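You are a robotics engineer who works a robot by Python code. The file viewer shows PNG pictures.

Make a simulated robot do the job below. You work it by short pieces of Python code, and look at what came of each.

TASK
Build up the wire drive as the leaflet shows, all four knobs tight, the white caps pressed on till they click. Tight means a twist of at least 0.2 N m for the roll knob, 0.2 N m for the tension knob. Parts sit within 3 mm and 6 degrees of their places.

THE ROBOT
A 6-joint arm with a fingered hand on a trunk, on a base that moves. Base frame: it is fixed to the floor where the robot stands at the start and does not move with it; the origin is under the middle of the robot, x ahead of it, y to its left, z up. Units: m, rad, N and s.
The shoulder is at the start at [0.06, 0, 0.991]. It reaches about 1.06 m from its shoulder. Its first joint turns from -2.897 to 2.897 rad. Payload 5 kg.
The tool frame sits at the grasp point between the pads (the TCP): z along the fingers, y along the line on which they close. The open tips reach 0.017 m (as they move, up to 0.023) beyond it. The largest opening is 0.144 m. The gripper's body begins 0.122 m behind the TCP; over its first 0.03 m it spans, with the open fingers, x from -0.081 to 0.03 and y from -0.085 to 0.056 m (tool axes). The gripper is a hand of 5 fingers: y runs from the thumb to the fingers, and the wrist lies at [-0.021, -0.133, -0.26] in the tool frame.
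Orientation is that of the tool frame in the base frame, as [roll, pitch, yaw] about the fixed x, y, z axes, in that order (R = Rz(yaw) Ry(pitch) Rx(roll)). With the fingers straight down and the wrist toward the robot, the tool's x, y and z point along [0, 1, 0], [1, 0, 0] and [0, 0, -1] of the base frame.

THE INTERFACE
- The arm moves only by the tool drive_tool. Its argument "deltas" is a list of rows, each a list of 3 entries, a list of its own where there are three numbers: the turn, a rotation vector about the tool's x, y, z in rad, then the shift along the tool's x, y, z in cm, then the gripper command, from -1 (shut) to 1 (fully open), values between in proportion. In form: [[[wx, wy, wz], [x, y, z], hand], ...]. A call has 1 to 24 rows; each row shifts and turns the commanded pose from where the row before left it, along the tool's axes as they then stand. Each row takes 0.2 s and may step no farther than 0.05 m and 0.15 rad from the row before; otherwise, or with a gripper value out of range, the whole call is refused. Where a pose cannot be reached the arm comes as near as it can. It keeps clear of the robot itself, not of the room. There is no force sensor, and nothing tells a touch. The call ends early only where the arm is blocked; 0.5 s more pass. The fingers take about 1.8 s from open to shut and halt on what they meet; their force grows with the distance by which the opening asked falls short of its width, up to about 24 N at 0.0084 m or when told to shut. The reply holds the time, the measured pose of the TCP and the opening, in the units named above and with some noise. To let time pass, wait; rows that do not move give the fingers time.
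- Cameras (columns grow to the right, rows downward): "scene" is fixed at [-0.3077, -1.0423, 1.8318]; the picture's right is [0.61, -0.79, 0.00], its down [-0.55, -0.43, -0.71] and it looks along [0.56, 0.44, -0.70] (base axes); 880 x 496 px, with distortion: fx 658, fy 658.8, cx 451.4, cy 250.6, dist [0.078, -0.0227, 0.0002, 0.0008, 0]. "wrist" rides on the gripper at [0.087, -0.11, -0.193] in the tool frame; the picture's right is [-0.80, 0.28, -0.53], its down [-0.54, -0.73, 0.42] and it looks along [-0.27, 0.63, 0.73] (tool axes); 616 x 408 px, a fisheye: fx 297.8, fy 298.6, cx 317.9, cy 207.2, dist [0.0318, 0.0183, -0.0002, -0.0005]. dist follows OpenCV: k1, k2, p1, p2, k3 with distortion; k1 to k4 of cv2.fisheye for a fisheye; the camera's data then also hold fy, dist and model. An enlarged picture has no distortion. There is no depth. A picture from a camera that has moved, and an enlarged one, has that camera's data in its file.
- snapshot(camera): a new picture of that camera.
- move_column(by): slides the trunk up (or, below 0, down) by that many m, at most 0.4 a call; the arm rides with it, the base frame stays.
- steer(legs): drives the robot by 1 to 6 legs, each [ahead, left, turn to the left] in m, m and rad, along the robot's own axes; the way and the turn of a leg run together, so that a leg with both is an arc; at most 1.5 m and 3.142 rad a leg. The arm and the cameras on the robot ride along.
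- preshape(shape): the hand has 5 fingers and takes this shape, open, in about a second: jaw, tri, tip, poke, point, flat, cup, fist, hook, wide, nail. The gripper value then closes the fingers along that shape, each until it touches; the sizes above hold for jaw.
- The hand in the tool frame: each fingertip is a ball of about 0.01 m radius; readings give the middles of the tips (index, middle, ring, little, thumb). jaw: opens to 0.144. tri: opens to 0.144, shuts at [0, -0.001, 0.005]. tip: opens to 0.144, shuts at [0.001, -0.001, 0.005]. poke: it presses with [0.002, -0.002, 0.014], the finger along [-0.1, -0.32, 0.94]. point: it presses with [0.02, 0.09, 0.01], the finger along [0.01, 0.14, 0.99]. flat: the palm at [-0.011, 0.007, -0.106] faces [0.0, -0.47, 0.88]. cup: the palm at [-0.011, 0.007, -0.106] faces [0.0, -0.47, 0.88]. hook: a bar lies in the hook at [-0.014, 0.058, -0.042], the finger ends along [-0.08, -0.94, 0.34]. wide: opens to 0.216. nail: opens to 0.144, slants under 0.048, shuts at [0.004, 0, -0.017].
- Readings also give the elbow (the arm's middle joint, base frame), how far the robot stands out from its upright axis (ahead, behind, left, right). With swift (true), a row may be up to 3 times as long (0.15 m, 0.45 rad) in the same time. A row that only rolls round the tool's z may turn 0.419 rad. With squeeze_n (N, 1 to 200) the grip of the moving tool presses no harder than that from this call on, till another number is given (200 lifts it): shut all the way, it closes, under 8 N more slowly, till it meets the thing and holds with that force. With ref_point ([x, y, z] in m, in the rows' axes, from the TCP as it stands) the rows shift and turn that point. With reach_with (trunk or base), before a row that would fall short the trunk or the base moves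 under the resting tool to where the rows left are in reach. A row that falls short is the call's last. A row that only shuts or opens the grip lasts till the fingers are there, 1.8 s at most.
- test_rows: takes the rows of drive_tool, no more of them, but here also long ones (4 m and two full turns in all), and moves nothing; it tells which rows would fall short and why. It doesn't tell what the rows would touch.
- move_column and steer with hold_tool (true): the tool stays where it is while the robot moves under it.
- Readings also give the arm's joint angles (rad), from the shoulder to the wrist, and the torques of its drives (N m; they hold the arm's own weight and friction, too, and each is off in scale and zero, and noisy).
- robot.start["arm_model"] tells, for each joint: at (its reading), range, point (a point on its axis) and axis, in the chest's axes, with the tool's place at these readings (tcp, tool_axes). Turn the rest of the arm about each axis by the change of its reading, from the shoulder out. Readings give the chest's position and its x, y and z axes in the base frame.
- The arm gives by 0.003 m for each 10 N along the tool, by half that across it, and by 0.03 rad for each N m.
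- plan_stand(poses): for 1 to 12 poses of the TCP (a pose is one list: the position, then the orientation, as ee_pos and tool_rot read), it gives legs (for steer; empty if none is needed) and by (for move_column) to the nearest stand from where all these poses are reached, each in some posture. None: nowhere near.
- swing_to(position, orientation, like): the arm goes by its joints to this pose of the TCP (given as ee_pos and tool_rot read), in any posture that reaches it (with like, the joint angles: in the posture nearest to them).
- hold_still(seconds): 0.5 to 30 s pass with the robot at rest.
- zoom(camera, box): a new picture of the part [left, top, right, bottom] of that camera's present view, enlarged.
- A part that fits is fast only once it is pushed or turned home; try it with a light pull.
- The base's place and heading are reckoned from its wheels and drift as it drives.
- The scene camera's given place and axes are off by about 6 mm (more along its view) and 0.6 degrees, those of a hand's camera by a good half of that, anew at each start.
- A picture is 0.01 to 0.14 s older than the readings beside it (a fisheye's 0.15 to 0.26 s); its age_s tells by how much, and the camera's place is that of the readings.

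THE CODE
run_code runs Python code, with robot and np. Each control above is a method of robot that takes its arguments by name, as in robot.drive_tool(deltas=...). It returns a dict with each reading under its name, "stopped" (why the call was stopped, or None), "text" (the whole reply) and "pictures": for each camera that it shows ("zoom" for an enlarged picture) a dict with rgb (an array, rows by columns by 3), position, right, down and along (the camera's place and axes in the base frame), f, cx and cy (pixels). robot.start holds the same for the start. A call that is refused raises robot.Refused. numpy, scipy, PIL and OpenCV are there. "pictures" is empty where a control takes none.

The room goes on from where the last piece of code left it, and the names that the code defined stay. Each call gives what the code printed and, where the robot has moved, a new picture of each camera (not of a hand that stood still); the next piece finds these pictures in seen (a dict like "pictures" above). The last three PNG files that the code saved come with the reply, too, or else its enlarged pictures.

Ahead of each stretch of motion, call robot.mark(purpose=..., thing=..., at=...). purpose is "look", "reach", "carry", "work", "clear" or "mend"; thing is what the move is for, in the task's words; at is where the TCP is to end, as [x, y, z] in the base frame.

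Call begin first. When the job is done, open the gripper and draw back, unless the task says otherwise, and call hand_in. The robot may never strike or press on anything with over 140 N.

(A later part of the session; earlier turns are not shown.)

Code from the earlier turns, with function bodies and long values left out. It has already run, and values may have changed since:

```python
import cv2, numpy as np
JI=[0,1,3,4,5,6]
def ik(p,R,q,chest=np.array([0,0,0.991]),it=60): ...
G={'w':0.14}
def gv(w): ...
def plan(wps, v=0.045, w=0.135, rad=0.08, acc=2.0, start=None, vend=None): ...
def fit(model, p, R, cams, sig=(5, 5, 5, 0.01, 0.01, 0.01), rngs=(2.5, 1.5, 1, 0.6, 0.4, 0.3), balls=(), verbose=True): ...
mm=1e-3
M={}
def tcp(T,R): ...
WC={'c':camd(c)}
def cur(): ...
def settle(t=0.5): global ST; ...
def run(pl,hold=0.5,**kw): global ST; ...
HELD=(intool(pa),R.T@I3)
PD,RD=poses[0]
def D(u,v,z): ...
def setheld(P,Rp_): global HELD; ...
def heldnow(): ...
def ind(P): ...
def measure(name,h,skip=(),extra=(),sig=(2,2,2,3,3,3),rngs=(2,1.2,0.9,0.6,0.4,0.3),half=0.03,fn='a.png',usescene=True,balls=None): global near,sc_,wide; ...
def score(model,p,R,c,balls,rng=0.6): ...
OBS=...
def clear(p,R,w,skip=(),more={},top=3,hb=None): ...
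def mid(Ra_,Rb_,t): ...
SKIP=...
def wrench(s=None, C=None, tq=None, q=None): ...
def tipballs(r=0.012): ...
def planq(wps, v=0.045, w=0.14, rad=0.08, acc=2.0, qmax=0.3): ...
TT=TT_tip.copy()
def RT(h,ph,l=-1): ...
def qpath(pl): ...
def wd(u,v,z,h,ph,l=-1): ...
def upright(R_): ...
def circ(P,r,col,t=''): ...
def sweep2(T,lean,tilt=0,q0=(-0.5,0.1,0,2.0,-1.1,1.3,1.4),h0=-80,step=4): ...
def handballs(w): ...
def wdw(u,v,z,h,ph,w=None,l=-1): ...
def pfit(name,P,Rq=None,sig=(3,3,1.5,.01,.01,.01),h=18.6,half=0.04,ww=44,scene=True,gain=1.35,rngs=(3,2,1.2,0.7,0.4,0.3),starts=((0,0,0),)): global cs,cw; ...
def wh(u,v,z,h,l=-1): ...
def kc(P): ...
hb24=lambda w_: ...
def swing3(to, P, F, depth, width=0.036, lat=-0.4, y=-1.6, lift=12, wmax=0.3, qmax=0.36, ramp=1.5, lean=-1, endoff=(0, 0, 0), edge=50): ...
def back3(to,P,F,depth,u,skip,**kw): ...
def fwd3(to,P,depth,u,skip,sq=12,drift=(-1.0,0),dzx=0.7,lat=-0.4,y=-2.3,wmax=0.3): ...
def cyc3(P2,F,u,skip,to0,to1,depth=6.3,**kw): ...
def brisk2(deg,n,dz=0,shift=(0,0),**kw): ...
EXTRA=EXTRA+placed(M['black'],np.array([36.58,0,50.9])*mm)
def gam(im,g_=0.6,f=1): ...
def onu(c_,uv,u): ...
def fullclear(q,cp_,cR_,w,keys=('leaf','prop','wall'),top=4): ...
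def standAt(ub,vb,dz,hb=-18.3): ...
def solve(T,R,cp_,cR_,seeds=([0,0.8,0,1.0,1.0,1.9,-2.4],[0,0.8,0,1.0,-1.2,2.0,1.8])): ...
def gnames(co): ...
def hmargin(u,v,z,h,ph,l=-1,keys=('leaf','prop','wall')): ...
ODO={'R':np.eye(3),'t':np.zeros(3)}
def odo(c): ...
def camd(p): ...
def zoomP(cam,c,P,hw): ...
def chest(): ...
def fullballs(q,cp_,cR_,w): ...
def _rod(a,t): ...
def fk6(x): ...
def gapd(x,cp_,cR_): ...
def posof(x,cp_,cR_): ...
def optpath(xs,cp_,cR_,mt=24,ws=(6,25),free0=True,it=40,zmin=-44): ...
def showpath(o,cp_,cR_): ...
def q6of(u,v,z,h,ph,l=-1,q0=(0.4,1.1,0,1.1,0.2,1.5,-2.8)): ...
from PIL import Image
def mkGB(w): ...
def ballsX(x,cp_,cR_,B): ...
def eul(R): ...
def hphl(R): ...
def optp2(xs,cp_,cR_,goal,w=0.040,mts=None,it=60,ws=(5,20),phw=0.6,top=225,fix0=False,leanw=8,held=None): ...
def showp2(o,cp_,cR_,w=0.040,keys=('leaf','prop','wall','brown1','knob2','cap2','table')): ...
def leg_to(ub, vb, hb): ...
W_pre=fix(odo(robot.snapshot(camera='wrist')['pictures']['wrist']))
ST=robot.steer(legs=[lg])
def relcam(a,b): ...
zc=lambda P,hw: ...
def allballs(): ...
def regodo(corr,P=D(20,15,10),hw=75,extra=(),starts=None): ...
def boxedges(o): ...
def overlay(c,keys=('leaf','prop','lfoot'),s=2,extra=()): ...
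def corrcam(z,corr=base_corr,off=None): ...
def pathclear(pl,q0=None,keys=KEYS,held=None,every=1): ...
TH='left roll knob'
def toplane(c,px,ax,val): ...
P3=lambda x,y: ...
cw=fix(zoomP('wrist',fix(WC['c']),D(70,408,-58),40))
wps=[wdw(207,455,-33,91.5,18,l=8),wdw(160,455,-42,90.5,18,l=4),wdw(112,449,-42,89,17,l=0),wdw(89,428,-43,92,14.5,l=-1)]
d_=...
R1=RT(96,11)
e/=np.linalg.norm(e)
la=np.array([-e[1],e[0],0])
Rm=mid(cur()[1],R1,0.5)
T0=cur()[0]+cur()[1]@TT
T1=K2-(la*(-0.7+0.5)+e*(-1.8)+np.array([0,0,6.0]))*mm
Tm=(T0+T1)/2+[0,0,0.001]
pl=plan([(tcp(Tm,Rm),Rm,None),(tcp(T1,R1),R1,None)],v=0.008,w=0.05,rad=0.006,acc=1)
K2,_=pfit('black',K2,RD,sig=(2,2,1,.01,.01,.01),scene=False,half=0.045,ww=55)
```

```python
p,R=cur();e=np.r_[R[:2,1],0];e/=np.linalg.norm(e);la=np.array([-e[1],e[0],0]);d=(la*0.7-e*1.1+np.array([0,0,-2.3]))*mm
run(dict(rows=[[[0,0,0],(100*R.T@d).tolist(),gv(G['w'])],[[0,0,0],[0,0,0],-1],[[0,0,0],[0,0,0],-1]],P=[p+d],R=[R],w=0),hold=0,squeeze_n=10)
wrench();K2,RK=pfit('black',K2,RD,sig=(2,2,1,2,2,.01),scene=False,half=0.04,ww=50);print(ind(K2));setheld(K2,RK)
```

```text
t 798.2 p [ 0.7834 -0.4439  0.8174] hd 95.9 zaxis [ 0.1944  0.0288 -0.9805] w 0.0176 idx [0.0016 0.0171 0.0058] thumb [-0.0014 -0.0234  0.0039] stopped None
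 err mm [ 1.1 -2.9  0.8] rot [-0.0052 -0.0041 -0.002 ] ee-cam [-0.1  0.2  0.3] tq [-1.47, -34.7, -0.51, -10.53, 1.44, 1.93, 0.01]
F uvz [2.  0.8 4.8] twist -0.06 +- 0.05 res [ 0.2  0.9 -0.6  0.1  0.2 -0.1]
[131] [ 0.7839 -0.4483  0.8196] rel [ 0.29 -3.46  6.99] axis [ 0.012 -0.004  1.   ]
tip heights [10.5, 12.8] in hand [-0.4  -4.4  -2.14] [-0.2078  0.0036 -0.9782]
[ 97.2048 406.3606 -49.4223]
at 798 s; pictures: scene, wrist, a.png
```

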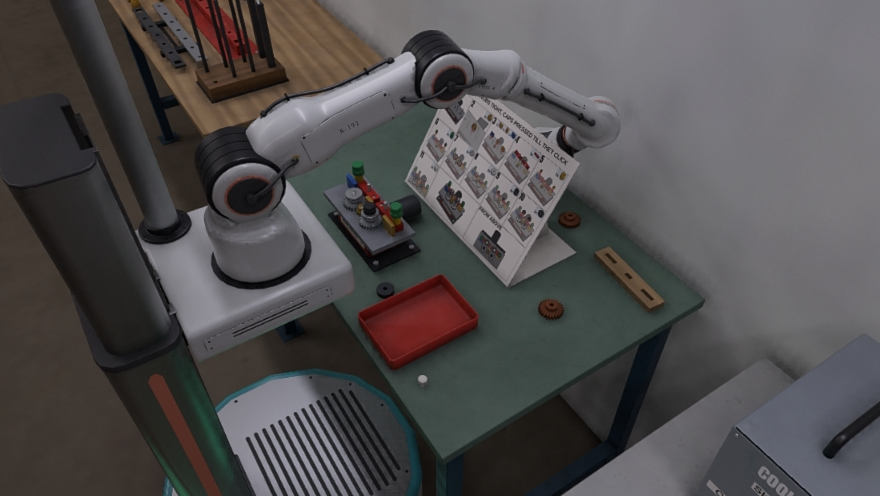

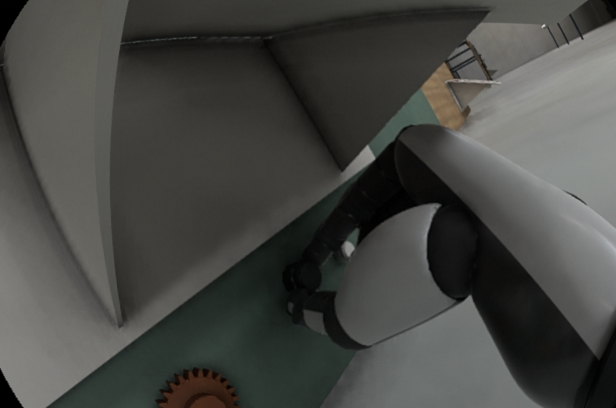

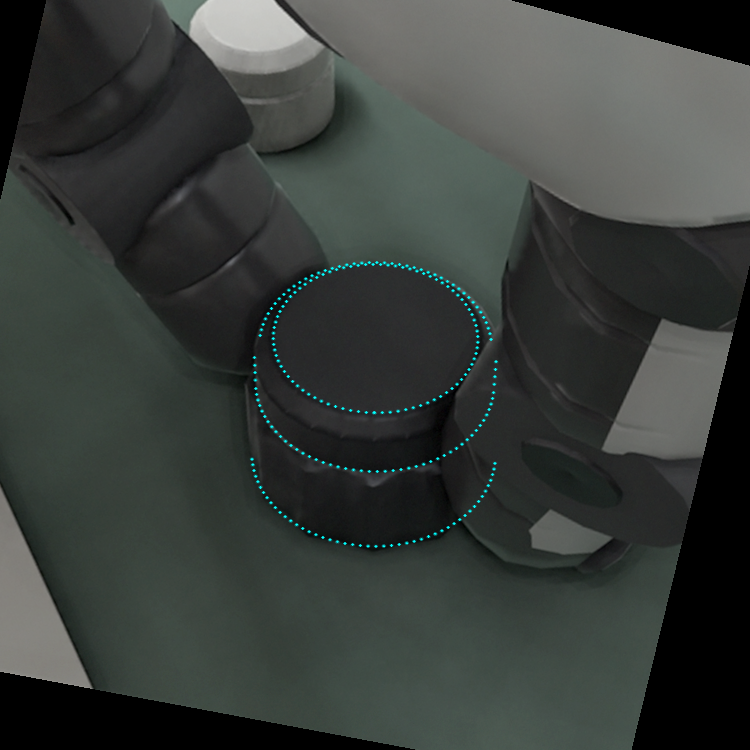

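```python
OBS['bkL']=('c',-36.58,0,13.4,32,50.9)
def clr(u,v,z,h,ph,w,skip=(),more={},top=2,l=-1):
    R_=RT(h,ph,l);return clear(tcp(D(u,v,z),R_),R_,w,skip=skip,more=more,top=top,hb=handballs)
for nm,u in (('R',36.6),('L',-36.6)):
    print('pin',nm)
    for ph in (-35,-20,0,20,35,45,54):
        best=[]
        for h in range(-180,180,4):
            c=clr(u,38.17,42.5,h,ph,0.040,skip=('ap'+nm,'knob2','rL','rR'))
            best.append((c[0][0],h,c[0][1:],c[1]))
        b=np.array([x[0] for x in best]);loc=[best[i] for i in range(len(b)) if b[i]>=b[i-1] and b[i]>b[(i+1)%len(b)] and b[i]>-1]
        print(' ph',ph,[(x[1],x[0],x[2][0]+'/'+x[2][1],x[3][0],x[3][2]) for x in loc])
```

```text
pin R
 ph -35 [(-144, 1.9, 'inail/gR', 5.0, 'bkR'), (16, -0.9, 'thumb/bkR', 0.8, 'kR'), (100, 1.7, 'idx/gM', 2.4, 'kR'), (120, 2.2, 'inail/roR', 2.5, 'bkR')]
 ph -20 [(-136, 1.6, 'idx/kR', 1.8, 'gR'), (-64, -0.0, 'tnail/gM', 0.5, 'bkR'), (24, 1.8, 'thumb/kR', 2.3, 'gR'), (120, 2.4, 'idx/bkR', 2.6, 'roR')]
 ph 0 [(-156, 2.5, 'inail/gR', 3.1, 'bkR'), (-60, 1.5, 'thumb/bkR', 2.0, 'gM'), (24, 1.3, 'tnail/gR', 3.1, 'bkR'), (36, -0.2, 'tnail/gR', 2.1, 'kR'), (120, 2.2, 'idx/bkR', 2.3, 'gM')]
 ph 20 [(-156, 1.8, 'idx/kR', 2.9, 'gR'), (-64, 2.1, 'thumb/gM', 3.8, 'bkR'), (44, 1.0, 'thumb/kR', 1.4, 'gR'), (116, 0.5, 'inail/gM', 0.5, 'kR')]
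 ph 35 [(-164, -0.9, 'idx/bkR', -0.2, 'kR'), (-80, 1.6, 'thumb/gM', 2.4, 'kR'), (-64, 2.2, 'thumb/gM', 3.6, 'roR'), (40, 1.7, 'thumb/gR', 3.0, 'kR')]
 ph 45 [(-64, 2.2, 'thumb/gM', 3.7, 'roR'), (40, 1.7, 'thumb/gR', 3.1, 'bkR')]
 ph 54 [(-80, 1.7, 'thumb/gM', 2.4, 'kR'), (-64, 2.2, 'thumb/gM', 4.1, 'bkR'), (40, 0.7, 'thumb/bkR', 1.8, 'gR')]
pin L
 ph -35 [(-72, 0.8, 'tnail/gL', 1.4, 'bkR'), (24, 1.7, 'thumb/gM', 2.4, 'roL'), (44, 0.9, 'tnail/gM', 1.7, 'kL')]
 ph -20 [(-156, 0.7, 'idx/bkL', 0.9, 'gM'), (-84, 0.6, 'thumb/kL', 1.2, 'gL'), (-64, -0.0, 'tnail/gL', 0.5, 'bkL'), (24, 1.8, 'thumb/gM', 3.3, 'bkL'), (44, 0.1, 'tnail/gM', 1.6, 'kL'), (116, 2.6, 'idx/gL', 3.0, 'kL')]
 ph 0 [(-156, 1.7, 'inail/gM', 3.1, 'bkL'), (-144, 0.2, 'inail/gM', 2.0, 'kL'), (-60, 1.5, 'thumb/bkL', 2.7, 'roL'), (20, 0.9, 'thumb/bkL', 2.6, 'roL'), (36, -0.2, 'tnail/gM', 2.6, 'kL'), (120, 2.2, 'idx/bkL', 3.2, 'gL')]
 ph 20 [(-156, 2.4, 'idx/gM', 3.2, 'bkL'), (-136, 0.6, 'inail/gM', 1.0, 'kL'), (-60, 1.7, 'thumb/bkL', 2.4, 'roL'), (24, -0.2, 'thumb/bkL', 0.5, 'gM'), (100, 1.3, 'inail/gL', 2.4, 'kL'), (116, 0.7, 'inail/gL', 1.5, 'bkL')]
 ph 35 [(-156, 2.3, 'idx/gM', 2.4, 'roL'), (-140, 1.4, 'idx/gM', 3.0, 'kL'), (-56, -0.9, 'thumb/kL', -0.2, 'bkL'), (108, 1.4, 'inail/gL', 3.3, 'bkL')]
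 ph 45 [(-160, 1.0, 'cam/leaf', 1.2, 'bkL'), (104, 1.3, 'idx/gL', 3.6, 'bkL')]
 ph 54 [(104, 1.2, 'idx/gL', 1.8, 'bkL')]
at 798 s; pictures: none, as the robot has not moved
```

```python
def hsweep(P,ph,cp,cR,l=-1,h0=None):
    # follow the heading both ways from about radial-100 deg; gives q by heading
    sh=cp+cR@np.array([0.06,0,0]);rad=np.degrees(np.arctan2(P[1]-sh[1],P[0]-sh[0]));h0=int(round((rad-110)/4)*4) if h0 is None else h0
    R_=RT(h0,ph,l);q0,e_,_=ik(cR.T@(tcp(P,R_)-cp),cR.T@R_,np.array([0,0.5,0,1.5,-1.2,1.8,1.5]),np.zeros(3),it=150);out={}
    if e_>1e-4: return out
    for sg in (1,-1):
        q=q0.copy()
        for k in range(0,90):
            h=h0+sg*4*k;R_=RT(h,ph,l);q2,e_,sv=ik(cR.T@(tcp(P,R_)-cp),cR.T@R_,q,np.zeros(3),it=80)
            if e_>1e-4: break
            out[h]=(q2,np.abs(q2-q).max());q=q2
    return dict(sorted(out.items()))
def rep(nm,P,ph,cp,cR):
    o=hsweep(P,ph,cp,cR)
    if not o: print(nm,'none');return o
    hs=list(o);Q=np.array([o[h][0] for h in hs]);print('  ',nm,'ph',ph,'h',hs[0],hs[-1],'min|q6| %.2f'%np.abs(Q[:,5]).min(),'q4 %.2f..%.2f'%(Q[:,3].min(),Q[:,3].max()),'maxdq %.2f'%max(o[h][1] for h in hs));return o
for st in [(306,-463,0,0.2),(140,-550,0,-18.3),(140,-520,0,-18.3),(140,-480,0,-18.3)]:
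    cp,cR=standAt(*st);print(st)
    rep('stud',D(-36.58,0,48),0,cp,cR);rep('stud',D(-36.58,0,48),11,cp,cR)
    for ph in (38,50):
        rep('press1',D(174,-46,-60),ph,cp,cR);rep('press2',D(-156,-97,-60),ph,cp,cR);rep('pinR',D(36.6,38,42),ph,cp,cR);rep('pinL',D(-36.6,38,42),ph,cp,cR)
    rep('cap1',D(405,-99,-58),0,cp,cR)
```

```text
(306, -463, 0, 0.2)
   stud ph 0 h -204 136 min|q6| 0.46 q4 1.15..2.18 maxdq 0.21
   stud ph 11 h -208 132 min|q6| 0.43 q4 1.15..2.19 maxdq 0.23
   press1 ph 38 h -260 -8 min|q6| 1.07 q4 1.65..2.54 maxdq 0.07
   press2 ph 38 h -72 72 min|q6| 0.34 q4 0.87..2.41 maxdq 0.25
pinR none
pinL none
   press1 ph 50 h -252 0 min|q6| 1.22 q4 1.52..2.56 maxdq 0.07
press2 none
pinR none
pinL none
   cap1 ph 0 h -256 -112 min|q6| 1.20 q4 2.02..2.54 maxdq 0.04
(140, -550, 0, -18.3)
   stud ph 0 h -224 116 min|q6| 0.46 q4 1.14..2.18 maxdq 0.21
   stud ph 11 h -228 112 min|q6| 0.43 q4 1.14..2.18 maxdq 0.23
   press1 ph 38 h -304 -8 min|q6| 0.69 q4 1.36..2.56 maxdq 0.10
   press2 ph 38 h -288 52 min|q6| 0.39 q4 1.11..2.57 maxdq 0.21
pinR none
pinL none
   press1 ph 50 h -288 -8 min|q6| 0.99 q4 1.19..2.55 maxdq 0.09
press2 none
pinR none
pinL none
   cap1 ph 0 h -272 64 min|q6| 0.11 q4 1.49..2.43 maxdq 0.69
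(140, -520, 0, -18.3)
   stud ph 0 h -220 120 min|q6| 0.46 q4 1.29..2.26 maxdq 0.22
   stud ph 11 h -228 112 min|q6| 0.43 q4 1.28..2.26 maxdq 0.23
   press1 ph 38 h -292 -20 min|q6| 0.89 q4 1.49..2.54 maxdq 0.08
   press2 ph 38 h -268 44 min|q6| 0.54 q4 1.24..2.56 maxdq 0.12
pinR none
pinL none
   press1 ph 50 h -284 -16 min|q6| 1.11 q4 1.35..2.55 maxdq 0.09
   press2 ph 50 h -88 40 min|q6| 0.92 q4 1.10..2.54 maxdq 0.09
pinR none
pinL none
   cap1 ph 0 h -272 64 min|q6| 0.11 q4 1.59..2.50 maxdq 0.74
(140, -480, 0, -18.3)
   stud ph 0 h -220 120 min|q6| 0.48 q4 1.46..2.36 maxdq 0.22
   stud ph 11 h -224 112 min|q6| 0.45 q4 1.45..2.36 maxdq 0.23
   press1 ph 38 h -284 -32 min|q6| 1.09 q4 1.66..2.55 maxdq 0.07
   press2 ph 38 h -252 36 min|q6| 0.74 q4 1.39..2.56 maxdq 0.09
   pinR ph 38 h -116 68 min|q6| 0.07 q4 1.22..2.54 maxdq 1.10
pinL none
   press1 ph 50 h -276 -24 min|q6| 1.24 q4 1.53..2.55 maxdq 0.07
   press2 ph 50 h -240 36 min|q6| 1.04 q4 1.24..2.54 maxdq 0.09
pinR none
pinL none
   cap1 ph 0 h -276 -84 min|q6| 0.46 q4 1.71..2.56 maxdq 0.07
at 798 s; pictures: none, as the robot has not moved
```

```python
SEEDS=[[0,0.5,0,1.5,-1.2,1.8,1.5],[0,0.5,0,1.5,0.5,1.5,-2.0],[0,0.5,0,1.8,0,0.5,0],[0.3,0.8,0,1.2,-1,2.4,2.4],[0,0.8,0,1.2,0.5,2.2,-2.7],[0.3,0.8,0,1.2,-1.5,1.2,0.5]]
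def sols(P,R_,cp,cR):
    out=[]
    for s in SEEDS:
        q,e_,_=ik(cR.T@(tcp(P,R_)-cp),cR.T@R_,np.array(s,float),np.zeros(3),it=120)
        if e_<1e-4 and q[5]>0 and q[1]>-0.5 and not any(np.abs(q-o).max()<0.05 for o in out): out.append(q)
    return out
for st in [(306,-463,0,0.2),(140,-550,0,-18.3),(140,-500,0,-18.3)]:
    cp,cR=standAt(*st);print(st)
    for nm,u,h,ph in [('R',36.6,-64,38),('R',36.6,-64,50),('R',36.6,40,40),('R',36.6,120,-35),('R',36.6,-144,-35),('L',-36.6,-156,35),('L',-36.6,-140,35),('L',-36.6,106,40),('L',-36.6,104,50),('L',-36.6,24,-35),('L',-36.6,-72,-35)]:
        print('  ',nm,h,ph,[q[JI].round(2).tolist() for q in sols(D(u,38.17,42.5),RT(h,ph),cp,cR)])
```

```text
(306, -463, 0, 0.2)
   R -64 38 [[-0.46, 0.64, 1.32, -1.48, 2.25, 0.6]]
   R -64 50 [[-0.46, 0.8, 1.13, -1.78, 2.59, 0.19]]
   R 40 40 [[-0.4, -0.19, 2.41, -1.56, 0.36, 0.68]]
   R 120 -35 []
   R -144 -35 [[-0.55, 0.55, 1.5, -1.33, 2.23, 2.56]]
   L -156 35 []
   L -140 35 []
   L 106 40 []
   L 104 50 [[0.03, 0.01, 2.29, 1.17, 1.01, 2.8]]
   L 24 -35 [[0.09, 0.22, 1.99, 0.85, 1.03, -1.31]]
   L -72 -35 [[-0.65, 0.06, 2.19, -1.41, 1.12, 2.54]]
(140, -550, 0, -18.3)
   R -64 38 [[-0.51, 0.57, 1.42, -1.44, 1.95, 0.61]]
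   R -64 50 [[-0.53, 0.73, 1.26, -1.64, 2.21, 0.34]]
   R 40 40 [[-0.2, -0.16, 2.38, 1.57, 0.12, -2.64]]
   R 120 -35 []
   R -144 -35 [[-0.59, 0.46, 1.65, -1.33, 1.95, 2.55]]
   L -156 35 []
   L -140 35 []
   L 106 40 [[0.05, 0.23, 1.94, 0.63, 1.41, 2.89]]
   L 104 50 [[0.09, 0.19, 2.08, 0.83, 1.36, 2.65]]
   L 24 -35 [[0.08, 0.4, 1.74, 0.62, 1.34, -1.48]]
   L -72 -35 [[-0.54, -0.05, 2.31, -1.47, 0.74, 2.49]]
(140, -500, 0, -18.3)
   R -64 38 [[-0.56, 0.46, 1.6, -1.4, 1.92, 0.7]]
   R -64 50 [[-0.57, 0.61, 1.46, -1.58, 2.16, 0.45]]
   R 40 40 [[-0.23, -0.31, 2.51, 1.37, 0.09, -2.41]]
   R 120 -35 []
   R -144 -35 [[-0.64, 0.36, 1.8, -1.29, 1.94, 2.62]]
   L -156 35 []
   L -140 35 []
   L 106 40 [[0.05, 0.1, 2.1, 0.64, 1.4, 2.86]]
   L 104 50 [[0.1, 0.06, 2.23, 0.84, 1.36, 2.61]]
   L 24 -35 [[0.08, 0.28, 1.91, 0.65, 1.31, -1.53]]
   L -72 -35 [[-0.62, -0.17, 2.43, -1.46, 0.81, 2.5]]
at 798 s; pictures: none, as the robot has not moved
```

```python
def windows(f,hs,thr):
    v=np.array([f(h)[0][0] for h in hs]);out=[];i=0
    while i<len(hs):
        if v[i]>thr:
            j=i
            while j+1<len(hs) and v[j+1]>thr: j+=1
            k=i+int(v[i:j+1].argmax());c=f(hs[k])[0];out.append('%d..%d best %d: %.1f %s/%s'%(hs[i],hs[j],hs[k],c[0],c[1],c[2]));i=j+1
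        else: i+=1
    return out
hs=list(range(-260,100,3))
for ph in (-46,-42,-36,-25,0,25,38,46,54):
    print('press1 ph',ph,windows(lambda h:clr(174,-46.5,-60,h,ph,0.046,skip=('press1','table')),hs,1.5), 'table',clr(174,-46.5,-60,0,ph,0.046,skip=[k for k in OBS if k!='table']))
for nm,u in (('R',36.6),('L',-36.6)):
    for ph in (-46,-42,-36,38,46,54):
        print('pin',nm,ph,windows(lambda h:clr(u,38.17,45,h,ph,0.042,skip=('ap'+nm,'knob2','rL','rR')),hs,1.0))
```

```text
press1 ph -46 ['-143..-143 best -143: 1.7 thumb/plate'] table [(-0.9, 'thumb', 'table')]
press1 ph -42 [] table [(-0.8, 'thumb', 'table')]
press1 ph -36 [] table [(-0.8, 'thumb', 'table')]
press1 ph -25 [] table [(-1.3, 'tnail', 'table')]
press1 ph 0 ['-197..-164 best -179: 11.2 lit/plate', '-56..19 best -11: 21.3 ring/tray'] table [(-1.8, 'tnail', 'table')]
press1 ph 25 ['-218..-182 best -200: 13.7 idx/tray', '-68..-11 best -35: 19.2 idx/gR'] table [(-0.7, 'tnail', 'table')]
press1 ph 38 ['-206..-197 best -200: 4.0 idx/tray', '-47..-41 best -44: 6.6 idx/plate'] table [(-0.0, 'idx', 'table')]
press1 ph 46 [] table [(-0.1, 'idx', 'table')]
press1 ph 54 [] table [(-0.2, 'idx', 'table')]
pin R -46 ['-149..-137 best -143: 4.3 idx/gR']
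pin R -42 ['-260..-239 best -245: 4.4 idx/gM', '-149..-137 best -143: 4.3 idx/gR']
pin R -36 ['-260..-239 best -245: 4.4 idx/gM', '-152..-137 best -146: 4.4 idx/gR']
pin R 38 ['-80..-59 best -65: 4.3 thumb/gM', '31..43 best 37: 4.2 thumb/gR']
pin R 46 ['-80..-59 best -65: 4.3 thumb/gM', '34..40 best 37: 2.7 thumb/bkR']
pin R 54 ['-80..-59 best -65: 4.4 thumb/gM', '40..40 best 40: 1.9 tnail/kR']
pin L -46 ['22..43 best 25: 3.6 thumb/gM']
pin L -42 ['22..43 best 25: 3.6 thumb/gM']
pin L -36 ['-80..-71 best -77: 3.2 thumb/gL', '22..43 best 25: 3.7 thumb/gM']
pin L 38 ['-260..-248 best -254: 3.8 idx/gL', '-158..-137 best -152: 4.1 idx/gM']
pin L 46 ['-260..-251 best -257: 3.5 idx/kL']
pin L 54 ['-260..-254 best -257: 3.3 inail/kL']
at 798 s; pictures: none, as the robot has not moved
```

```python
for st in [(140,-550,0,-18.3),(140,-550,0.19,-18.3),(140,-610,0.19,-18.3),(140,-570,0.0,-18.3),(140,-550,-0.05,-18.3)]:
    cp,cR=standAt(*st);print(st)
    o=rep('stud',D(-36.58,0,48),0,cp,cR);rep('stud',D(-36.58,0,48),11,cp,cR)
    for nm,P,h,ph in [('press1',D(174,-46,-60),-200,38),('press1',D(174,-46,-60),-44,38),('pinL',D(-36.6,38,45),-254,38),('pinL',D(-36.6,38,45),-257,54),('press2',D(-156,-97,-60),-250,54),('press2',D(-156,-97,-60),-40,54),('pinR',D(36.6,38,45),-65,54),('pinR',D(36.6,38,45),-65,38),('cap1',D(405,-99,-58),-130,0)]:
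        print('     ',nm,h,ph,[q[JI].round(2).tolist() for q in sols(P,RT(h,ph),cp,cR)])
```

```text
(140, -550, 0, -18.3)
   stud ph 0 h -224 116 min|q6| 0.46 q4 1.14..2.18 maxdq 0.21
   stud ph 11 h -228 112 min|q6| 0.43 q4 1.14..2.18 maxdq 0.23
      press1 -200 38 [[0.31, 0.67, 1.53, -0.49, 2.24, 1.76]]
      press1 -44 38 [[-0.39, 0.25, 2.21, -1.48, 1.21, 1.08]]
      pinL -254 38 [[0.04, 0.23, 1.91, 0.59, 1.43, 2.94]]
      pinL -257 54 [[0.1, 0.17, 2.13, 0.91, 1.36, 2.54]]
      press2 -250 54 [[-0.2, 0.19, 2.48, 1.31, 1.17, 2.21]]
      press2 -40 54 [[-1.0, 0.81, 1.42, -1.52, 2.08, 0.58]]
      pinR -65 54 [[-0.53, 0.79, 1.19, -1.73, 2.32, 0.21]]
      pinR -65 38 [[-0.51, 0.58, 1.41, -1.44, 1.97, 0.6]]
      cap1 -130 0 [[0.3, 0.22, 2.11, -1.13, 1.22, 1.81]]
(140, -550, 0.19, -18.3)
   stud ph 0 h -216 -4 min|q6| 0.14 q4 1.29..2.32 maxdq 0.38
   stud ph 11 h -228 8 min|q6| 0.19 q4 1.28..2.32 maxdq 0.27
      press1 -200 38 [[0.31, 1.02, 1.46, -0.28, 1.84, 1.89]]
      press1 -44 38 [[-0.39, 0.74, 2.14, -1.72, 1.06, 1.61]]
      pinL -254 38 [[0.04, 0.58, 1.98, 0.85, 1.19, 2.62]]
      pinL -257 54 [[0.1, 0.61, 2.13, 1.16, 1.26, 2.1]]
      press2 -250 54 [[-0.2, 0.82, 2.31, 1.55, 1.28, 1.64]]
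      press2 -40 54 [[-1.0, 1.18, 1.28, -1.4, 1.85, 0.86]]
      pinR -65 54 [[-0.53, 1.07, 1.19, -1.52, 2.03, 0.61]]
      pinR -65 38 [[-0.51, 0.84, 1.48, -1.31, 1.65, 0.99]]
      cap1 -130 0 [[0.3, 0.65, 2.09, -1.29, 0.91, 2.33]]
(140, -610, 0.19, -18.3)
   stud ph 0 h -220 -4 min|q6| 0.06 q4 0.95..2.14 maxdq 0.66
   stud ph 11 h -228 8 min|q6| 0.11 q4 0.94..2.14 maxdq 0.33
      press1 -200 38 [[0.28, 1.16, 1.18, -0.35, 2.03, 1.86]]
      press1 -44 38 [[-0.34, 0.81, 1.96, -1.68, 1.07, 1.47]]
      pinL -254 38 [[0.03, 0.69, 1.76, 0.79, 1.23, 2.71]]
      pinL -257 54 [[0.09, 0.7, 1.94, 1.11, 1.27, 2.21]]
      press2 -250 54 [[-0.17, 0.85, 2.15, 1.46, 1.24, 1.8]]
      press2 -40 54 [[-0.93, 1.27, 1.1, -1.47, 1.89, 0.74]]
      pinR -65 54 [[-0.49, 1.25, 0.84, -1.63, 2.15, 0.38]]
      pinR -65 38 [[-0.47, 0.98, 1.22, -1.36, 1.73, 0.85]]
      cap1 -130 0 [[0.26, 0.74, 1.9, -1.21, 0.99, 2.19]]
(140, -570, 0.0, -18.3)
   stud ph 0 h -224 116 min|q6| 0.46 q4 1.03..2.13 maxdq 0.21
   stud ph 11 h -228 112 min|q6| 0.43 q4 1.03..2.13 maxdq 0.22
      press1 -200 38 [[0.3, 0.72, 1.45, -0.51, 2.29, 1.74]]
      press1 -44 38 [[-0.37, 0.29, 2.16, -1.48, 1.2, 1.06]]
      pinL -254 38 [[0.04, 0.28, 1.84, 0.58, 1.44, 2.96]]
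      pinL -257 54 [[0.1, 0.22, 2.07, 0.9, 1.36, 2.56]]
      press2 -250 54 [[-0.19, 0.23, 2.42, 1.29, 1.17, 2.23]]
      press2 -40 54 [[-0.98, 0.84, 1.37, -1.54, 2.08, 0.55]]
      pinR -65 54 [[-0.52, 0.85, 1.09, -1.77, 2.35, 0.15]]
      pinR -65 38 [[-0.49, 0.63, 1.33, -1.46, 1.99, 0.56]]
      cap1 -130 0 [[0.29, 0.26, 2.05, -1.12, 1.24, 1.79]]
(140, -550, -0.05, -18.3)
   stud ph 0 h -160 116 min|q6| 0.61 q4 1.12..2.10 maxdq 0.17
   stud ph 11 h -140 112 min|q6| 0.58 q4 1.11..2.11 maxdq 0.18
      press1 -200 38 [[0.31, 0.6, 1.51, -0.58, 2.39, 1.68]]
      press1 -44 38 [[-0.39, 0.14, 2.19, -1.44, 1.27, 0.93]]
      pinL -254 38 []
      pinL -257 54 [[0.1, 0.09, 2.09, 0.84, 1.4, 2.66]]
      press2 -250 54 [[-0.2, 0.04, 2.47, 1.21, 1.17, 2.39]]
      press2 -40 54 [[-1.0, 0.74, 1.42, -1.58, 2.17, 0.47]]
      pinR -65 54 [[-0.53, 0.74, 1.14, -1.83, 2.43, 0.06]]
      pinR -65 38 [[-0.51, 0.54, 1.35, -1.51, 2.08, 0.47]]
      cap1 -130 0 [[0.3, 0.14, 2.07, -1.12, 1.33, 1.68]]
at 798 s; pictures: none, as the robot has not moved
```

```python
HB=np.array([np.r_[HELD[0]+np.array([0,0,0.010]),0.0155]])
wps=[wdw(95,409,-49,95.5,11.5),wdw(104,432,-43,92,15.5),wdw(125,450,-42,89.5,17.3,l=1),wdw(162,455,-41,90.5,18,l=4),wdw(207,455,-31,91.5,18,l=8),wdw(232,448,-6,89,16.5,l=8)]
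pl=planq(wps,v=0.017,w=0.06,rad=0.015);q=pathclear(pl,held=HB,keys=('leaf','prop','wall','brown1','brownh','cap2','table'))
t=robot.test_rows(deltas=pl['rows'][:24])['text'];print(t[:60]);assert 'would fall short' not in t.split('\n')[0]
robot.mark(purpose='carry',thing=TH,at=list(map(float,D(-36.58,0,50))))
run(pl,hold=0);wrench()
P_,R_=heldnow();P_,R_=pfit('black',P_,R_,sig=(1.5,1.5,1.5,3,3,3),scene=False,half=0.04,ww=50);setheld(P_,R_)
```

```text
0 [ 94. 407. -53.] [96. 11. -1.] [ 0.13  1.17  1.01  0.24  1.52 -2.95] dq0.01  lef:14cam prp:24idx wal:22wri ca2:29idx tae:-1hel
1 [ 97. 415. -48.] [95. 12. -1.] [ 0.14  1.17  0.99  0.26  1.52 -2.95] dq0.02  lef:16cam prp:32idx wal:20wri ca2:29idx tae:3hel
2 [104. 429. -44.] [92. 15. -1.] [ 0.15  1.17  1.    0.31  1.48 -2.95] dq0.05  lef:17cam wal:22wri ca2:33idx tae:6hel
3 [114. 441. -43.] [91. 16. -0.] [ 0.16  1.17  0.99  0.33  1.44 -2.94] dq0.04  lef:18cam wal:22wri tae:8hel
4 [128. 449. -42.] [90. 17.  1.] [ 0.18  1.17  0.99  0.35  1.41 -2.93] dq0.03  lef:18cam wal:23p4 tae:9hel
5 [144. 453. -41.] [90. 18.  3.] [ 0.19  1.17  0.98  0.33  1.4  -2.94] dq0.02  lef:18cam wal:21p4 br1:33thu tae:9hel
6 [161. 454. -40.] [90. 18.  4.] [ 0.21  1.17  0.97  0.31  1.4  -2.95] dq0.02  lef:17cam wal:21p4 br1:24thu brh:31thu tae:11hel
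7 [177. 455. -38.] [91. 18.  5.] [ 0.22  1.16  0.97  0.29  1.39 -2.95] dq0.02  lef:16cam wal:22p4 br1:15hel brh:23hel tae:13hel
8 [193. 455. -34.] [91. 18.  7.] [ 0.24  1.15  0.98  0.27  1.39 -2.95] dq0.02  lef:19cam wal:23p4 br1:11hel brh:15hel tae:17hel
9 [208. 454. -28.] [91. 18.  8.] [ 0.25  1.13  0.99  0.25  1.39 -2.95] dq0.02  lef:24cam wal:25p4 br1:14hel brh:13hel tae:23hel
10 [221. 451. -17.] [90. 17.  8.] [ 0.27  1.12  0.98  0.23  1.41 -2.93] dq0.02  lef:28sta wal:26p4 br1:24hel brh:20hel tae:34hel
11 [229. 449.  -9.] [89. 17.  8.] [ 0.28  1.1   0.99  0.22  1.42 -2.92] dq0.02  lef:26sta wal:27p4 br1:33hel brh:27hel
12 [232. 448.  -6.] [89. 17.  8.] [ 0.28  1.1   0.99  0.21  1.43 -2.92] dq0.01  lef:26sta wal:27p4 br1:35hel brh:30hel
every row is in reach
fingertips at the last pose, as now be
t 801.2 p [ 0.7815 -0.5863  0.8667] hd 87.0 zaxis [ 0.2726 -0.1389 -0.9521] w 0.0173 idx [0.0013 0.0168 0.0068] thumb [ 0.001  -0.024   0.0048] stopped None
 err mm [ 0.9  1.5 -0.5] rot [0.0041 0.0072 0.0046] ee-cam [-0.6  0.3  0. ] tq [-0.72, -39.78, -0.48, -13.49, 1.42, 1.54, 0.08]
F uvz [0.5 0.4 0.3] twist -0.03 +- 0.05 res [-1.8 -1.2 -0.8 -1.6 -0.5  0.9]
[134] [ 0.7805 -0.5902  0.8692] rel [ 1.46 -2.32  7.19] axis [-0.064  0.138  0.988]
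tip heights [9.7, 11.5] in hand [ 0.2  -4.23 -2.16] [-0.2106  0.0055 -0.9775]
at 801 s; pictures: scene, wrist, a.png
```

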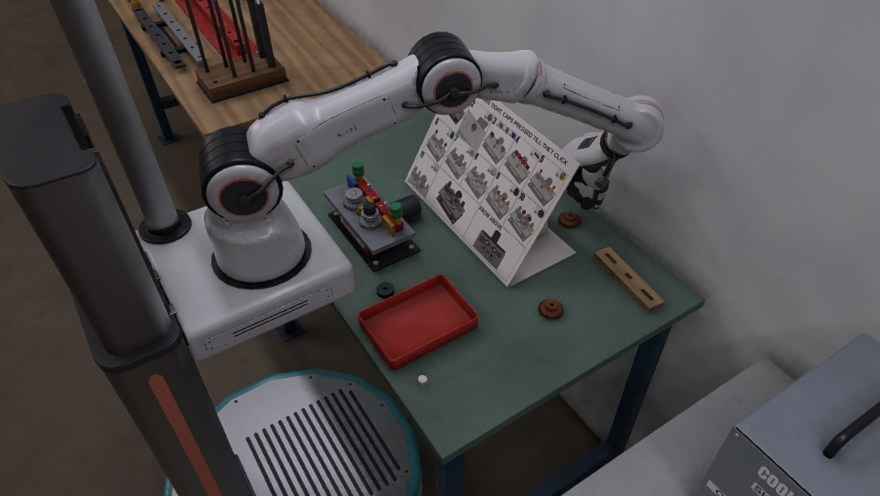

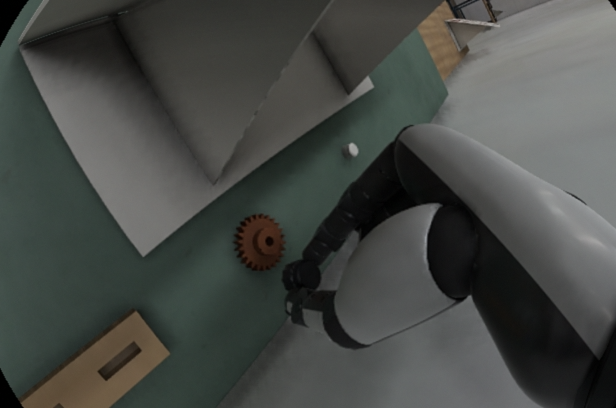

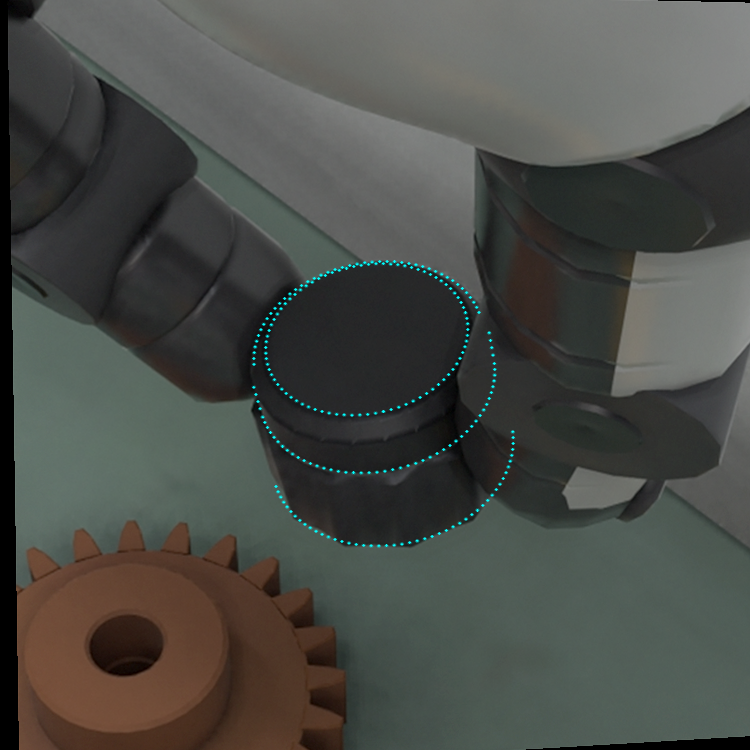

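```python
Rf=RT(106,12,-0.7)
wps=[wdw(254,443,37,85,15,l=6),wdw(264,438,110,78,14,l=3),wdw(260,430,200,71,13.5,l=-1),wdw(235,400,254,73,13),wdw(100,300,256,90,12.5),(tcp(D(-34,230,250),Rf),Rf,None)]
pl=planq(wps,v=0.036,w=0.12,rad=0.04);print(len(pl['rows']));q=pathclear(pl,held=HB,keys=('leaf','prop','wall','brown1','brownh'),every=2)
t=robot.test_rows(deltas=pl['rows'][:24])['text'];print(t[:60]);assert 'would fall short' not in t.split('\n')[0]
run(pl,hold=0);print(ind(heldnow()[0]),ST['joint angles'])
```

```text
19
0 [234. 447.   1.] [88. 16.  7.] [ 0.29  1.1   0.97  0.19  1.46 -2.91] dq0.02  lef:28sta wal:26p4 brh:37hel
2 [256. 442.  57.] [83. 15.  5.] [ 0.33  1.03  0.96  0.17  1.56 -2.85] dq0.05  wal:27p4
4 [263. 436. 126.] [77. 14.  2.] [ 0.36  0.94  0.96  0.16  1.65 -2.77] dq0.05  wal:30p4
6 [258. 428. 195.] [71. 14. -1.] [ 0.37  0.83  0.99  0.18  1.71 -2.69] dq0.06  wal:36lit
8 [229. 397. 248.] [73. 13. -1.] [ 0.35  0.68  1.11  0.15  1.76 -2.69] dq0.09  
10 [175. 355. 255.] [81. 13. -1.] [ 0.28  0.56  1.29  0.14  1.76 -2.78] dq0.10  
12 [118. 314. 256.] [88. 13. -1.] [ 0.2   0.45  1.45  0.14  1.75 -2.83] dq0.08  
14 [ 59. 278. 254.] [95. 12. -1.] [ 0.1   0.37  1.56  0.14  1.73 -2.86] dq0.05  
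16 [ -3. 246. 251.] [102.  12.  -1.] [-0.02  0.33  1.63  0.14  1.71 -2.87] dq0.06  
18 [-34. 230. 250.] [106.  12.  -1.] [-0.08  0.31  1.65  0.15  1.71 -2.88] dq0.02  
every row is in reach
fingertips at the last pose, as now be
t 805.8 p [ 0.6592 -0.2692  1.125 ] hd 105.7 zaxis [ 0.1937  0.0705 -0.9785] w 0.0173 idx [0.0013 0.0168 0.0068] thumb [-0.0008 -0.0244  0.0048] stopped None
 err mm [ 1.8 -0.8  0.4] rot [ 0.003   0.0034 -0.0075] ee-cam [-0.1 -0.3  0.8] tq [0.16, -25.84, -0.73, -13.57, 1.89, 1.91, 0.05]
[-30.5491 233.0156 257.3234] [-0.077, 0.326, 0.0, 1.637, 0.148, 1.714, -2.869]
at 806 s; pictures: scene, wrist
```

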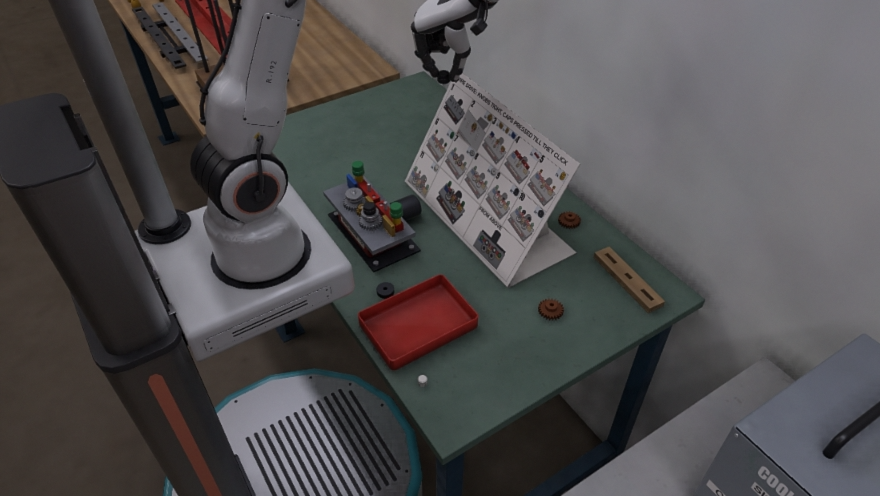

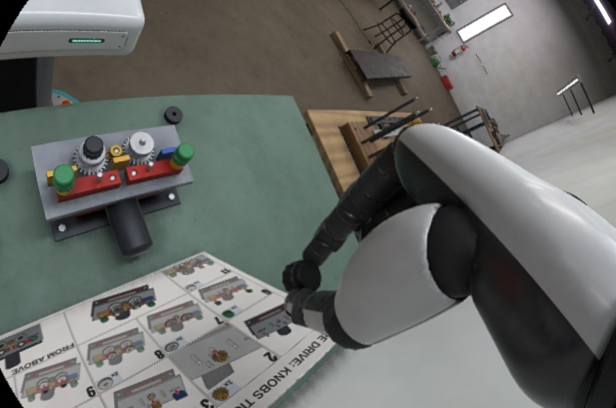

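```python
for q_ in [(346,12),(365,26),(385,35)]: print(toplane(W_pre,q_,2,-870).round(0))
Image.fromarray(cv2.resize((255*(W_pre['rgb'][:200,180:616]/255.)**0.6).astype(np.uint8),None,fx=3,fy=3,interpolation=cv2.INTER_CUBIC)).save('a.png')
print(ST['stands out'],leg_to(134.7,-552,np.degrees(ST['robot x, y, heading'][2])))
```

```text
[ 2853. -3640.  -870.]
[ 2575. -3868.  -870.]
[ 2480. -4366.  -870.]
[0.673, 0.319, 0.319, 0.319] [-0.23304741235802545, 0.004602373120596672, 0.0]
at 806 s; pictures: a.png
```

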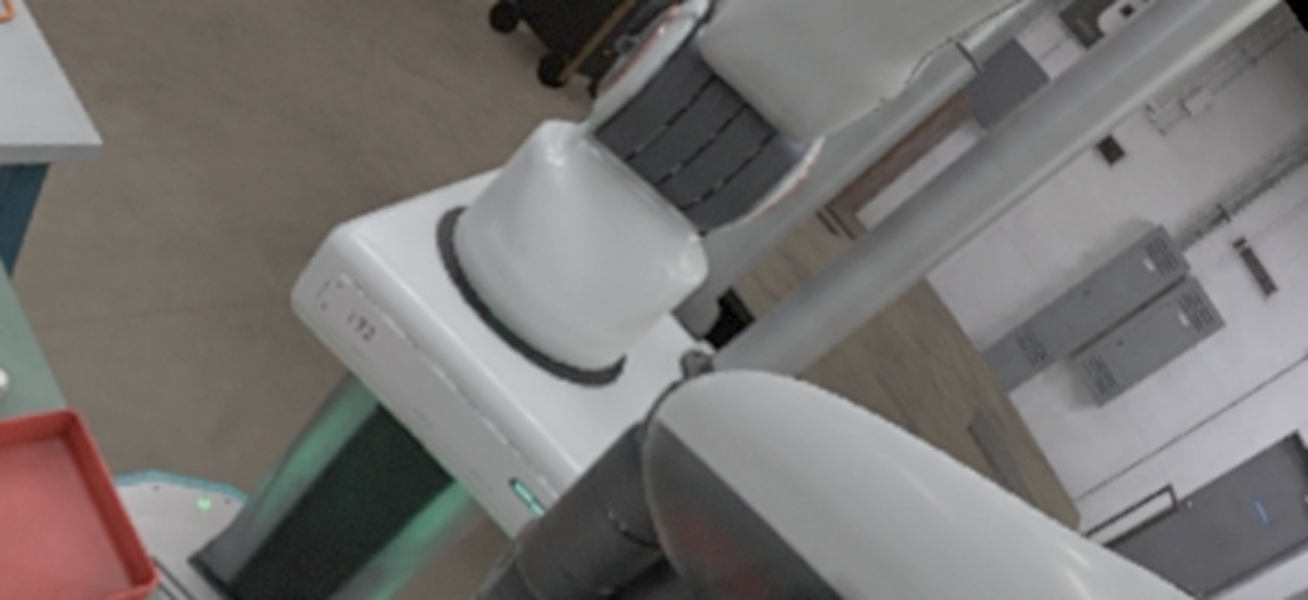

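```python
ST=robot.steer(legs=[leg_to(134.7,-552,np.degrees(ST['robot x, y, heading'][2]))]);print(ST['text'])
WC['c']=camd(robot.snapshot(camera='wrist')['pictures']['wrist'])
print(ind(heldnow()[0]))
p_,R_,z_=regodo(np.zeros(6),P=D(0,15,10),hw=95)
```

```text
time_s: 807.6
ee_pos: [0.4378, -0.1916, 1.1244]
tool_rot: [3.127, 0.209, -2.864]
width: 0.0173
shape: tip
fingertips: [[0.0013, 0.0168, 0.0068], [-0.0124, -0.0038, -0.0802], [-0.0349, -0.0071, -0.0901], [-0.0522, -0.0089, -0.0973], [-0.0008, -0.0244, 0.0048]]
joint angles: [-0.077, 0.326, 0.0, 1.635, 0.145, 1.716, -2.878]
joint torques: [-0.15, -26.44, -0.31, -13.87, 1.83, 1.94, 0.03]
elbow: [0.062, -0.2375, 1.5035]
trunk travel left (down, up): [-0.589, 0.001]
robot x, y, heading: [-0.1431, -0.1805, -0.327]
stands out: [0.674, 0.319, 0.319, 0.319]
chest position: [-0.1408, -0.18, 1.1791]
chest axes: [[0.9475, -0.3196, -0.0015], [0.3196, 0.9475, -0.0007], [0.0016, 0.0002, 1.0]]
[-35.0439   0.2303 256.4816]
fit [ 0.428  -0.2333  0.8706] d mm [-0.    0.01  0.04] deg [-0.  0. -0.] inl [0.35]
[2106, 1244, 1081, 807, 789, 741, 717, 665, 606] drive seen off by [-0.44 -4.5   0.45] yaw [-0.    0.   -0.07]
at 808 s; pictures: scene, wrist, a.png
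```

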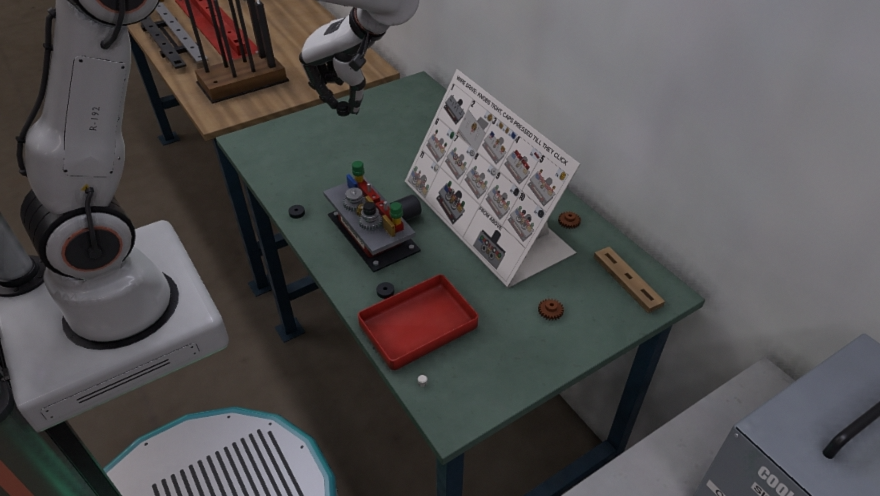

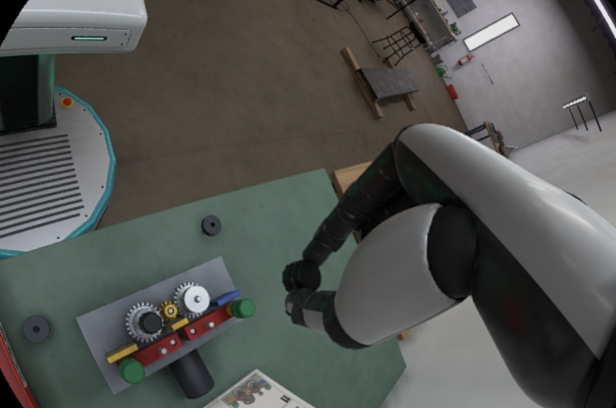

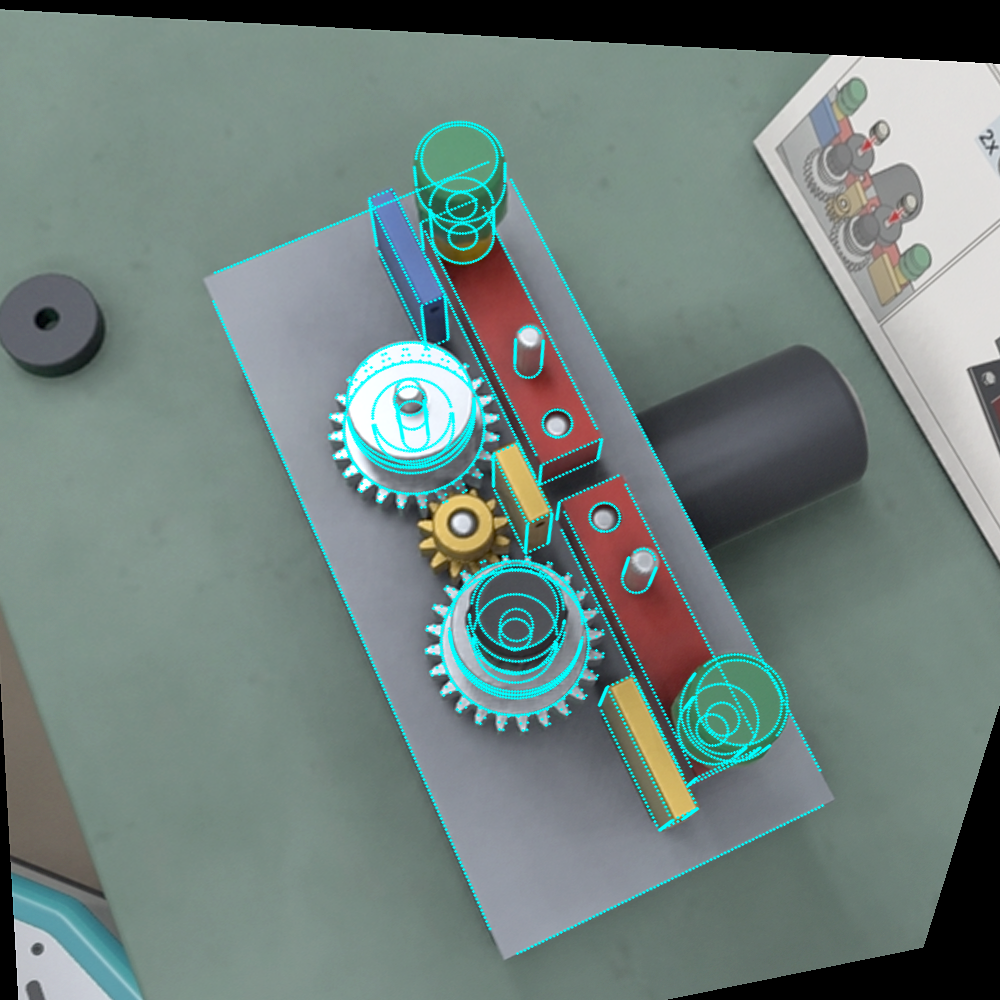

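```python
ODO['t']=np.array([0,0.004,0.0])
ST=robot.move_column(by=-0.187);print(ST['joint angles'],ST['trunk travel left (down, up)'])
settle(0.5);print(ind(heldnow()[0]))
P_,R_=measure('black',0.0186,skip=SKIP,extra=EXTRA,half=0.04)
```

```text
[-0.079, 0.328, 0.0, 1.635, 0.145, 1.716, -2.878] [-0.402, 0.188]
[-37.9614  -2.4623  69.2785]
reg shift mm [ 2.11  0.8  -2.24] deg [-0.08 -0.14  0.15] scores [2402, 2375, 2369, 2363, 2357]
fit [ 0.4403 -0.1924  0.9381] d mm [ 0.14 -1.08  0.86] deg [-0.05 -1.51 -0.02] inl [0.64, 0.55]
top [-38.41  -0.26  67.9 ] bottom [-38.58   0.18  49.31] rel [ 0.1 -4.5  7.7] axis [ 0.009 -0.024  1.   ] yaw 10.5
at 811 s; pictures: scene, wrist, a.png
```

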